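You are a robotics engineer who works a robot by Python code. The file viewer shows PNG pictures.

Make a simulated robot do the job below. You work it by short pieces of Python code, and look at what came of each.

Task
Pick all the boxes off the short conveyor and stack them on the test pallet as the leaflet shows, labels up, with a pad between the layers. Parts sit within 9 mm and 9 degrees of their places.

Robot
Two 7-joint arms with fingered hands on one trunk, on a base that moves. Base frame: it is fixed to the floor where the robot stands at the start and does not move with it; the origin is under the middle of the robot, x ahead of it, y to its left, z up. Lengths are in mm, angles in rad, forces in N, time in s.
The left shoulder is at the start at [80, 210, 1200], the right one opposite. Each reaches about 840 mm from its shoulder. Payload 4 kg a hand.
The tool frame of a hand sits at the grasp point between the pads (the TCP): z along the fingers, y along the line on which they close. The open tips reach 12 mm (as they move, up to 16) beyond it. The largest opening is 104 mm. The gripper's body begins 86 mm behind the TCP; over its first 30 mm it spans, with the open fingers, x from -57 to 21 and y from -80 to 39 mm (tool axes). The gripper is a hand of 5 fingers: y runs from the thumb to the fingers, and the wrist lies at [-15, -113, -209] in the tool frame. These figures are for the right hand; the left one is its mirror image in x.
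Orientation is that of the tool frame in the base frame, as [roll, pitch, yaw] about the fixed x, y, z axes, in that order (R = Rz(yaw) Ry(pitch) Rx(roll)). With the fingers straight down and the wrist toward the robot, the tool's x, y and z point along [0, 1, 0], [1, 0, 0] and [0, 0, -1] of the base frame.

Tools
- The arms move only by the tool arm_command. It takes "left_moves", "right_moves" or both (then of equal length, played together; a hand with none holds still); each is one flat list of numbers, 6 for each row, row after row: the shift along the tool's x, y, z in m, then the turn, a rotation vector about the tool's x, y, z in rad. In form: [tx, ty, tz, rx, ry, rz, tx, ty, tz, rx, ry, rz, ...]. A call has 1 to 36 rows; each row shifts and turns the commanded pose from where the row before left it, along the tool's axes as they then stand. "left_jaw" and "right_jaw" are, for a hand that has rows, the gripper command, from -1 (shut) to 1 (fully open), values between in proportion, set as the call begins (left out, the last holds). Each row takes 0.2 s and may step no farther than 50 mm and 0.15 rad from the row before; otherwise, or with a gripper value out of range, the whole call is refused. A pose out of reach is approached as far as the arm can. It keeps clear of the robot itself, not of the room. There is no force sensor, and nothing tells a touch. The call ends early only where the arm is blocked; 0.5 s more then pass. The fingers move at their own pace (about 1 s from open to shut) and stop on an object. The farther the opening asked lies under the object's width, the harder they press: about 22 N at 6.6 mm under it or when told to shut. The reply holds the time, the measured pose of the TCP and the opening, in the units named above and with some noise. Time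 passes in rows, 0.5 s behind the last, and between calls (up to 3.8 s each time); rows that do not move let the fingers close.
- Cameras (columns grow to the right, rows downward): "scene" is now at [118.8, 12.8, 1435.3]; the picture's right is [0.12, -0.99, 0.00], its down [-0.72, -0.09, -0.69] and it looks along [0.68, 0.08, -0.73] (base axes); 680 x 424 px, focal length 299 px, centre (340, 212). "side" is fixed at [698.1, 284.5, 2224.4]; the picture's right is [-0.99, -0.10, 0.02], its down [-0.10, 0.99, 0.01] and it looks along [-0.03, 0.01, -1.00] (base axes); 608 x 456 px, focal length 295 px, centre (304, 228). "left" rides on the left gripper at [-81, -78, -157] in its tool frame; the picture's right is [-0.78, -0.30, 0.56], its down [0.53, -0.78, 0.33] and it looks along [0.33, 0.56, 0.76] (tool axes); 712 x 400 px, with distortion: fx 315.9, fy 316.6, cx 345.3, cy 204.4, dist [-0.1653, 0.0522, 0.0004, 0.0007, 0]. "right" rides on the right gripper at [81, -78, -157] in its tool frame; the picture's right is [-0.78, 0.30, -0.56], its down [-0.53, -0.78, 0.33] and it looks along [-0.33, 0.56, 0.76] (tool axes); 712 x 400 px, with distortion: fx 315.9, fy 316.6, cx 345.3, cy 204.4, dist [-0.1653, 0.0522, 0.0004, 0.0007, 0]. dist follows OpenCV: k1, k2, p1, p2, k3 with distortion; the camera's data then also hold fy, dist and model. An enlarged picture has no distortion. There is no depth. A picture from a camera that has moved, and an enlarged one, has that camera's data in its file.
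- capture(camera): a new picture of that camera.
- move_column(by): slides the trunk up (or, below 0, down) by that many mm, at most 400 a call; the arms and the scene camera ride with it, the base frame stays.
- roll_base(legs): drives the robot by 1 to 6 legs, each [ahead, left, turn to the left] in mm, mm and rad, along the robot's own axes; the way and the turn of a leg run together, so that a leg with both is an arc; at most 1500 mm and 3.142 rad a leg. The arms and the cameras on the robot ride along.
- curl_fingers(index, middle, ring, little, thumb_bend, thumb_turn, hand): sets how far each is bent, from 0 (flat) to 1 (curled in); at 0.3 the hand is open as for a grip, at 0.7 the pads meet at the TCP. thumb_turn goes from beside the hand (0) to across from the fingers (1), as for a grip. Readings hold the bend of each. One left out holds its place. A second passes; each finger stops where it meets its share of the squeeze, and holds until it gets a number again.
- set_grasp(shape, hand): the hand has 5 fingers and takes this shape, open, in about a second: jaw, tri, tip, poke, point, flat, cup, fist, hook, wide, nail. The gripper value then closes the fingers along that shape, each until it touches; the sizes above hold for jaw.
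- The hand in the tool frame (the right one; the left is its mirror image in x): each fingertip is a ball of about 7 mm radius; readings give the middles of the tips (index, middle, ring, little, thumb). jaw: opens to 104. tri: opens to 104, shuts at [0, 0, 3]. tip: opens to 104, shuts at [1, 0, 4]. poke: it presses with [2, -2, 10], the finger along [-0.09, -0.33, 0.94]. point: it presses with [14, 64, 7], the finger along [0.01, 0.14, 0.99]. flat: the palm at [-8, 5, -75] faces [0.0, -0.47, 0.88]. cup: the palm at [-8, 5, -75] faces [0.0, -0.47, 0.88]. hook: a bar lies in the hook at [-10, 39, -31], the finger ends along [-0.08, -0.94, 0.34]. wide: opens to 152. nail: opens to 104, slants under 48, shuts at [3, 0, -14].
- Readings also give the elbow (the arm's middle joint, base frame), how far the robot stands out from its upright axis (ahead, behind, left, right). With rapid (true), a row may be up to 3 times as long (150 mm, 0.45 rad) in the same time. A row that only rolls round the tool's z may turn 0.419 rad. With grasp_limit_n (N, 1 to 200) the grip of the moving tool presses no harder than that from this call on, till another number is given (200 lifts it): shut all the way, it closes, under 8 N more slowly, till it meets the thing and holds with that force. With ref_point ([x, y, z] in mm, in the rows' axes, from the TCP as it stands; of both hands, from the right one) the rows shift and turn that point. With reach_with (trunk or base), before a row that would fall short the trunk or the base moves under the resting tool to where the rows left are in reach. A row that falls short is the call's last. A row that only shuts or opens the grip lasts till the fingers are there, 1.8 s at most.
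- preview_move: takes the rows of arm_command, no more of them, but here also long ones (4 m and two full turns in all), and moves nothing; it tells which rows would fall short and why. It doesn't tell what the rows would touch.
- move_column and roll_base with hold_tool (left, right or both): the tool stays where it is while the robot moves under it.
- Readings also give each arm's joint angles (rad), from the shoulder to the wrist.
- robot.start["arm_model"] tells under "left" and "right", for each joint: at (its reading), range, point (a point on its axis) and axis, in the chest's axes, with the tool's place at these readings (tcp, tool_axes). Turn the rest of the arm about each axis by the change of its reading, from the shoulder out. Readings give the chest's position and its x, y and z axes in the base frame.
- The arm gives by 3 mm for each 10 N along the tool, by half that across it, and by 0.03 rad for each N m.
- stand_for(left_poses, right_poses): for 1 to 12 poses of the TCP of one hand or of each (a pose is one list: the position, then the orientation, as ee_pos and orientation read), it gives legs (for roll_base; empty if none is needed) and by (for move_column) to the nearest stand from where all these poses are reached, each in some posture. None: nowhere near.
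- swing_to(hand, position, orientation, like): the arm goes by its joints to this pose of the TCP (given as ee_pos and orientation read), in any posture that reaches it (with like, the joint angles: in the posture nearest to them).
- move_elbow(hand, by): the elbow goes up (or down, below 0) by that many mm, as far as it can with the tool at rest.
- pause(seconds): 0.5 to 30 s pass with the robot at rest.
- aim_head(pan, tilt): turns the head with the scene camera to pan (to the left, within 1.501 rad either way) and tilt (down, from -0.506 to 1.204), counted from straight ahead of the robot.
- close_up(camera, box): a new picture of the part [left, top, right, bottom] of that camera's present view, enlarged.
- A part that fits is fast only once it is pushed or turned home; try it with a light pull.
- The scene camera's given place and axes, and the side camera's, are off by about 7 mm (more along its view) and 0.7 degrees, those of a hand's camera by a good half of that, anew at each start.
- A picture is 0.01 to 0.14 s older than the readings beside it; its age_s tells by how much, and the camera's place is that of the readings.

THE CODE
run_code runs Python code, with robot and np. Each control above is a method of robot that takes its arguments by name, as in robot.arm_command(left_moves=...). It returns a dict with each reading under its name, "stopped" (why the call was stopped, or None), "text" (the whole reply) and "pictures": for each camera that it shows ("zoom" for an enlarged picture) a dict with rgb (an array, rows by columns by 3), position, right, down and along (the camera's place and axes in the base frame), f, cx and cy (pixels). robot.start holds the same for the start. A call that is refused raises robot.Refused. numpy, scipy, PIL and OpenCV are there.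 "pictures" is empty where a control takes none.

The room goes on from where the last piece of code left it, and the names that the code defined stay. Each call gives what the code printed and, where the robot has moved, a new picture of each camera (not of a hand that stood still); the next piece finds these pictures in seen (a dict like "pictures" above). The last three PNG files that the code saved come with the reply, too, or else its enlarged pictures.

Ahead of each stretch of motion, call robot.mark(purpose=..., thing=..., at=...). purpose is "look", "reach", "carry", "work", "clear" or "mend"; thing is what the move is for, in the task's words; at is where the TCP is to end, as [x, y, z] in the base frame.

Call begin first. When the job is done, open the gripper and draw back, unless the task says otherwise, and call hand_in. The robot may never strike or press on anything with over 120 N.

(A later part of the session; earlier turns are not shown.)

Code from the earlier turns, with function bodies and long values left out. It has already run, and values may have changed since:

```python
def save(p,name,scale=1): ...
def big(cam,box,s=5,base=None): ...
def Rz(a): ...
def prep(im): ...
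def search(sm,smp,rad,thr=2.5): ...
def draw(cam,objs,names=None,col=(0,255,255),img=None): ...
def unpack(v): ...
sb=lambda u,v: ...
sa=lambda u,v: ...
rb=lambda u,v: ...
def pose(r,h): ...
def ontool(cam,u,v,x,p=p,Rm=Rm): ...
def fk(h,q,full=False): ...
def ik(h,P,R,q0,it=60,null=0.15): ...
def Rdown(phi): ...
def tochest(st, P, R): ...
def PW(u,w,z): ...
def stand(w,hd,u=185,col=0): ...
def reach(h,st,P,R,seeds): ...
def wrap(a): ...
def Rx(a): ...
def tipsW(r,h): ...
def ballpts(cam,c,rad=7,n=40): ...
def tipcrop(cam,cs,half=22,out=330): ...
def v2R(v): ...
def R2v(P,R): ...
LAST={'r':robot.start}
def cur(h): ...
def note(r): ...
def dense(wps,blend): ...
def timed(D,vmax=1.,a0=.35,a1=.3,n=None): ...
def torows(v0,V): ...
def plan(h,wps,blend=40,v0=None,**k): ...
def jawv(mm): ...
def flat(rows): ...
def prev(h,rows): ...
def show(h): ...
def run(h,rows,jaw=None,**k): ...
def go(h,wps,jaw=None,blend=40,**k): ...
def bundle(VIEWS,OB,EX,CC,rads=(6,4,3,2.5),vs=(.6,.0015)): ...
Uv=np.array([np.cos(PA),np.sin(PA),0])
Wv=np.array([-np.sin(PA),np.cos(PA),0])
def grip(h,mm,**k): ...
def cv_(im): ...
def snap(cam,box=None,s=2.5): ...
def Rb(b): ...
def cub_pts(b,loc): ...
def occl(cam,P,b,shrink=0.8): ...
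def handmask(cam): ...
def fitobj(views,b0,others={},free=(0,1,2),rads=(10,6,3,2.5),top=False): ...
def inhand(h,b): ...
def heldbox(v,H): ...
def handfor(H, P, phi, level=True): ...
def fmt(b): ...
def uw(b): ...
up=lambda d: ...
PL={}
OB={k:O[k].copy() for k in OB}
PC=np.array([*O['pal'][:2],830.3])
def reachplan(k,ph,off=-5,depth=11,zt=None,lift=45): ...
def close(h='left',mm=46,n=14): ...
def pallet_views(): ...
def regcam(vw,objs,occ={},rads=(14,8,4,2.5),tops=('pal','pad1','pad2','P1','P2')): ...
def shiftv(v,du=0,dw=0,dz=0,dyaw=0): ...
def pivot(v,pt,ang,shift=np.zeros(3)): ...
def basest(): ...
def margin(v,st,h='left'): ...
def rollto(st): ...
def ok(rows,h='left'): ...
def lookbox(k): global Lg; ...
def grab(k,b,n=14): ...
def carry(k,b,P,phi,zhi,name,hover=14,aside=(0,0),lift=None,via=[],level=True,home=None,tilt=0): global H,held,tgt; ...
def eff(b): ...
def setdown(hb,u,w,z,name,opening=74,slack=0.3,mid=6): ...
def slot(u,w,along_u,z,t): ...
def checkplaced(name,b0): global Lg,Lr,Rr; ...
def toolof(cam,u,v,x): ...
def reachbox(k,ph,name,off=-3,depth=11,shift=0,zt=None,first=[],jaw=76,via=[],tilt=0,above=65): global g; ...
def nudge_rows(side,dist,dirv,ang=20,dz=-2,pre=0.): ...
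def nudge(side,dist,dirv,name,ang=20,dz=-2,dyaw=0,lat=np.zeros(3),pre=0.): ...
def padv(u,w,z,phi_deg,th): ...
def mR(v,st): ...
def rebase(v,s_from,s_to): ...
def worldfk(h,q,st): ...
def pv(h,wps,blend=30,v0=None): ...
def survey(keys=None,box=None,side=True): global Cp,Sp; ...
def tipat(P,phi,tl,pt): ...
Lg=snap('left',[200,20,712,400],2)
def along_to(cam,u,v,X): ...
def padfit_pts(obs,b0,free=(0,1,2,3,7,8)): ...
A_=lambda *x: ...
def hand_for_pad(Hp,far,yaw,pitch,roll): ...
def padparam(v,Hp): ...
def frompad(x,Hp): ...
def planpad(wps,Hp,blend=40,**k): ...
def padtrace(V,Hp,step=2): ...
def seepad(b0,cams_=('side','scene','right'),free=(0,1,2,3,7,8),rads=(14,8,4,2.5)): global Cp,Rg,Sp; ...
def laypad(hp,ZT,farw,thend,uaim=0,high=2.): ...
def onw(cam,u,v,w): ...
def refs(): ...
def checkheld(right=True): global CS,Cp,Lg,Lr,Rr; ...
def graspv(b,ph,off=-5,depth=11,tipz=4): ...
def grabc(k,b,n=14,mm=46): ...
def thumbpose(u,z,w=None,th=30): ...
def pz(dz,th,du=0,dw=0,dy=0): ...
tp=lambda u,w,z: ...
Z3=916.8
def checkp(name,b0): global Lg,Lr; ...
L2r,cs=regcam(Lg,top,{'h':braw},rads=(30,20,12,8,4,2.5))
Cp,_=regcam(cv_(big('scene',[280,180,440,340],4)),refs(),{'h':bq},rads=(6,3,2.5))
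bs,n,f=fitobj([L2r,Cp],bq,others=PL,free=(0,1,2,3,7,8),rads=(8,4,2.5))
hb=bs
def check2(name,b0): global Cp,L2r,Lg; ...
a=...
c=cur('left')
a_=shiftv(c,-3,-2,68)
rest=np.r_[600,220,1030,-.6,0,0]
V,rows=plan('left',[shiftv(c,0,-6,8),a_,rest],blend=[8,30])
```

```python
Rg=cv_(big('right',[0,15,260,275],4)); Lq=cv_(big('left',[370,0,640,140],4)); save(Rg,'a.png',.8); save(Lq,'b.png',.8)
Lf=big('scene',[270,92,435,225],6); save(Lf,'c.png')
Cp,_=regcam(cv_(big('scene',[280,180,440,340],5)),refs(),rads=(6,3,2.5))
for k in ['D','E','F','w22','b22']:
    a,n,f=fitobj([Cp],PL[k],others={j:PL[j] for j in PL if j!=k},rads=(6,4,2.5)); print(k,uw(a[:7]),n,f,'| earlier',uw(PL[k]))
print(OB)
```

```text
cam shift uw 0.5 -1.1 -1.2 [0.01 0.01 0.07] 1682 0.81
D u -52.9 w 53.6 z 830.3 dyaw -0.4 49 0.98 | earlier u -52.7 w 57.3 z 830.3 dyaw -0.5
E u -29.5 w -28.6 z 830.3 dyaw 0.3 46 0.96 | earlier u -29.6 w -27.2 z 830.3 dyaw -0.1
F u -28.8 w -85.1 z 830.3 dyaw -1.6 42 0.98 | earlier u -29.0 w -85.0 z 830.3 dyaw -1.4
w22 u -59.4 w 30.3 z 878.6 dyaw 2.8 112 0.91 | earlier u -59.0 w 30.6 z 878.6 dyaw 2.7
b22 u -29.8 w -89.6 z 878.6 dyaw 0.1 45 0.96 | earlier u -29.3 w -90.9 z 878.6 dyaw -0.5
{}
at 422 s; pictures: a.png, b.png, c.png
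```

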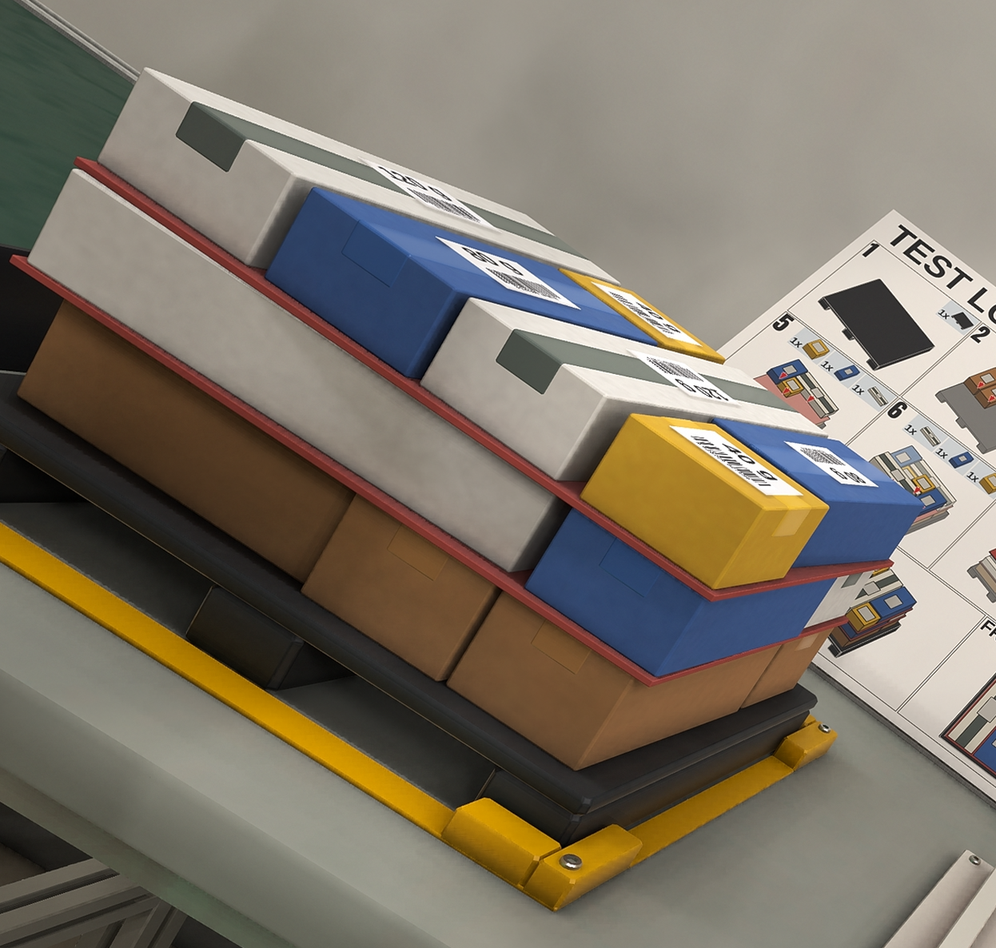

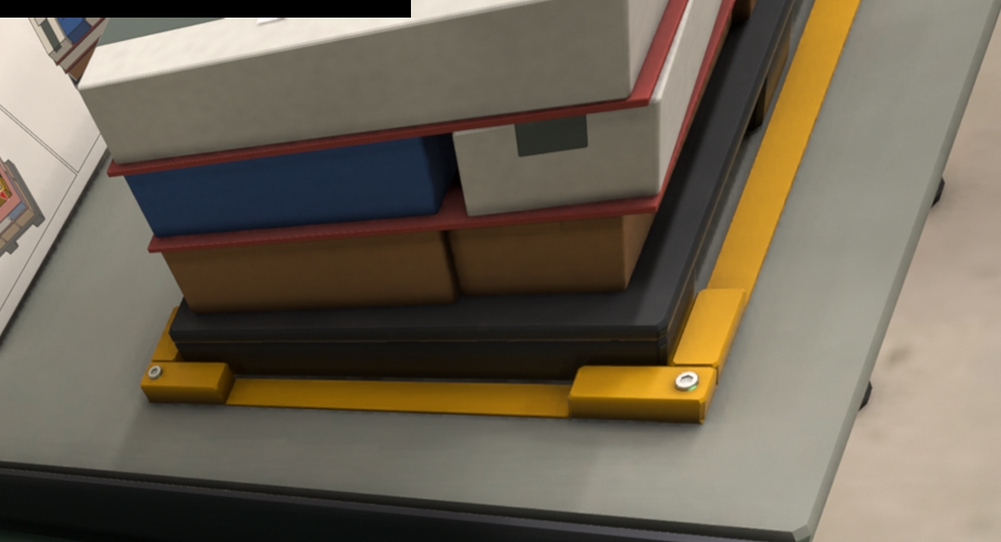

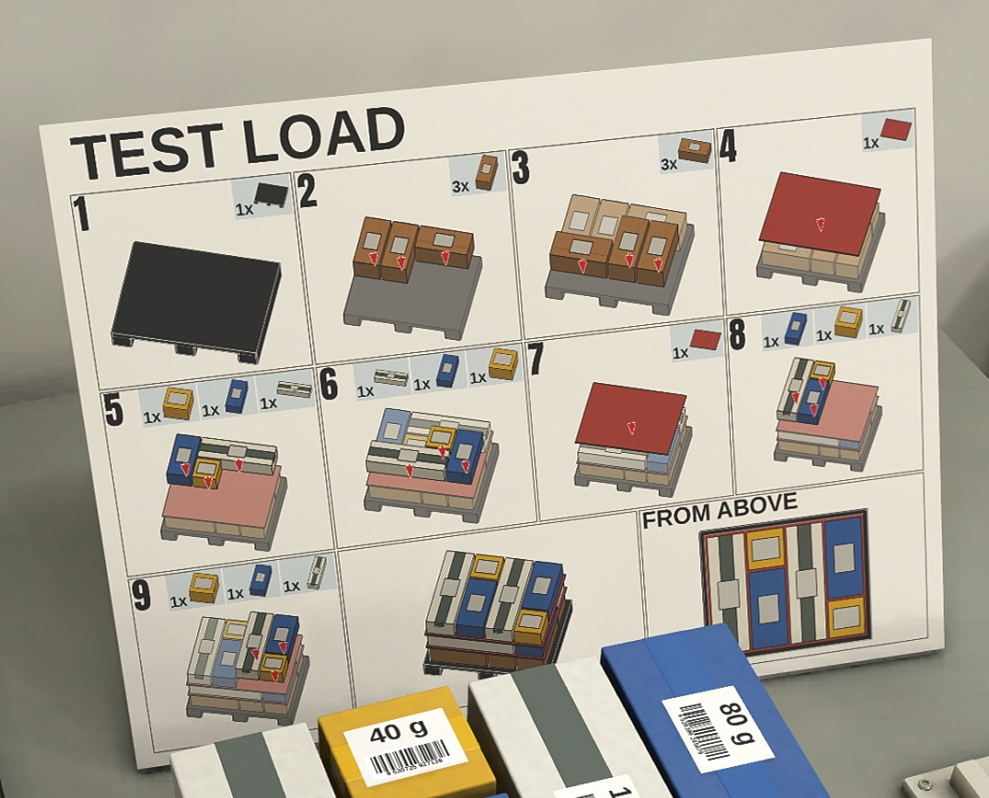

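Request:
hand_in()

```text
Handed in.
```

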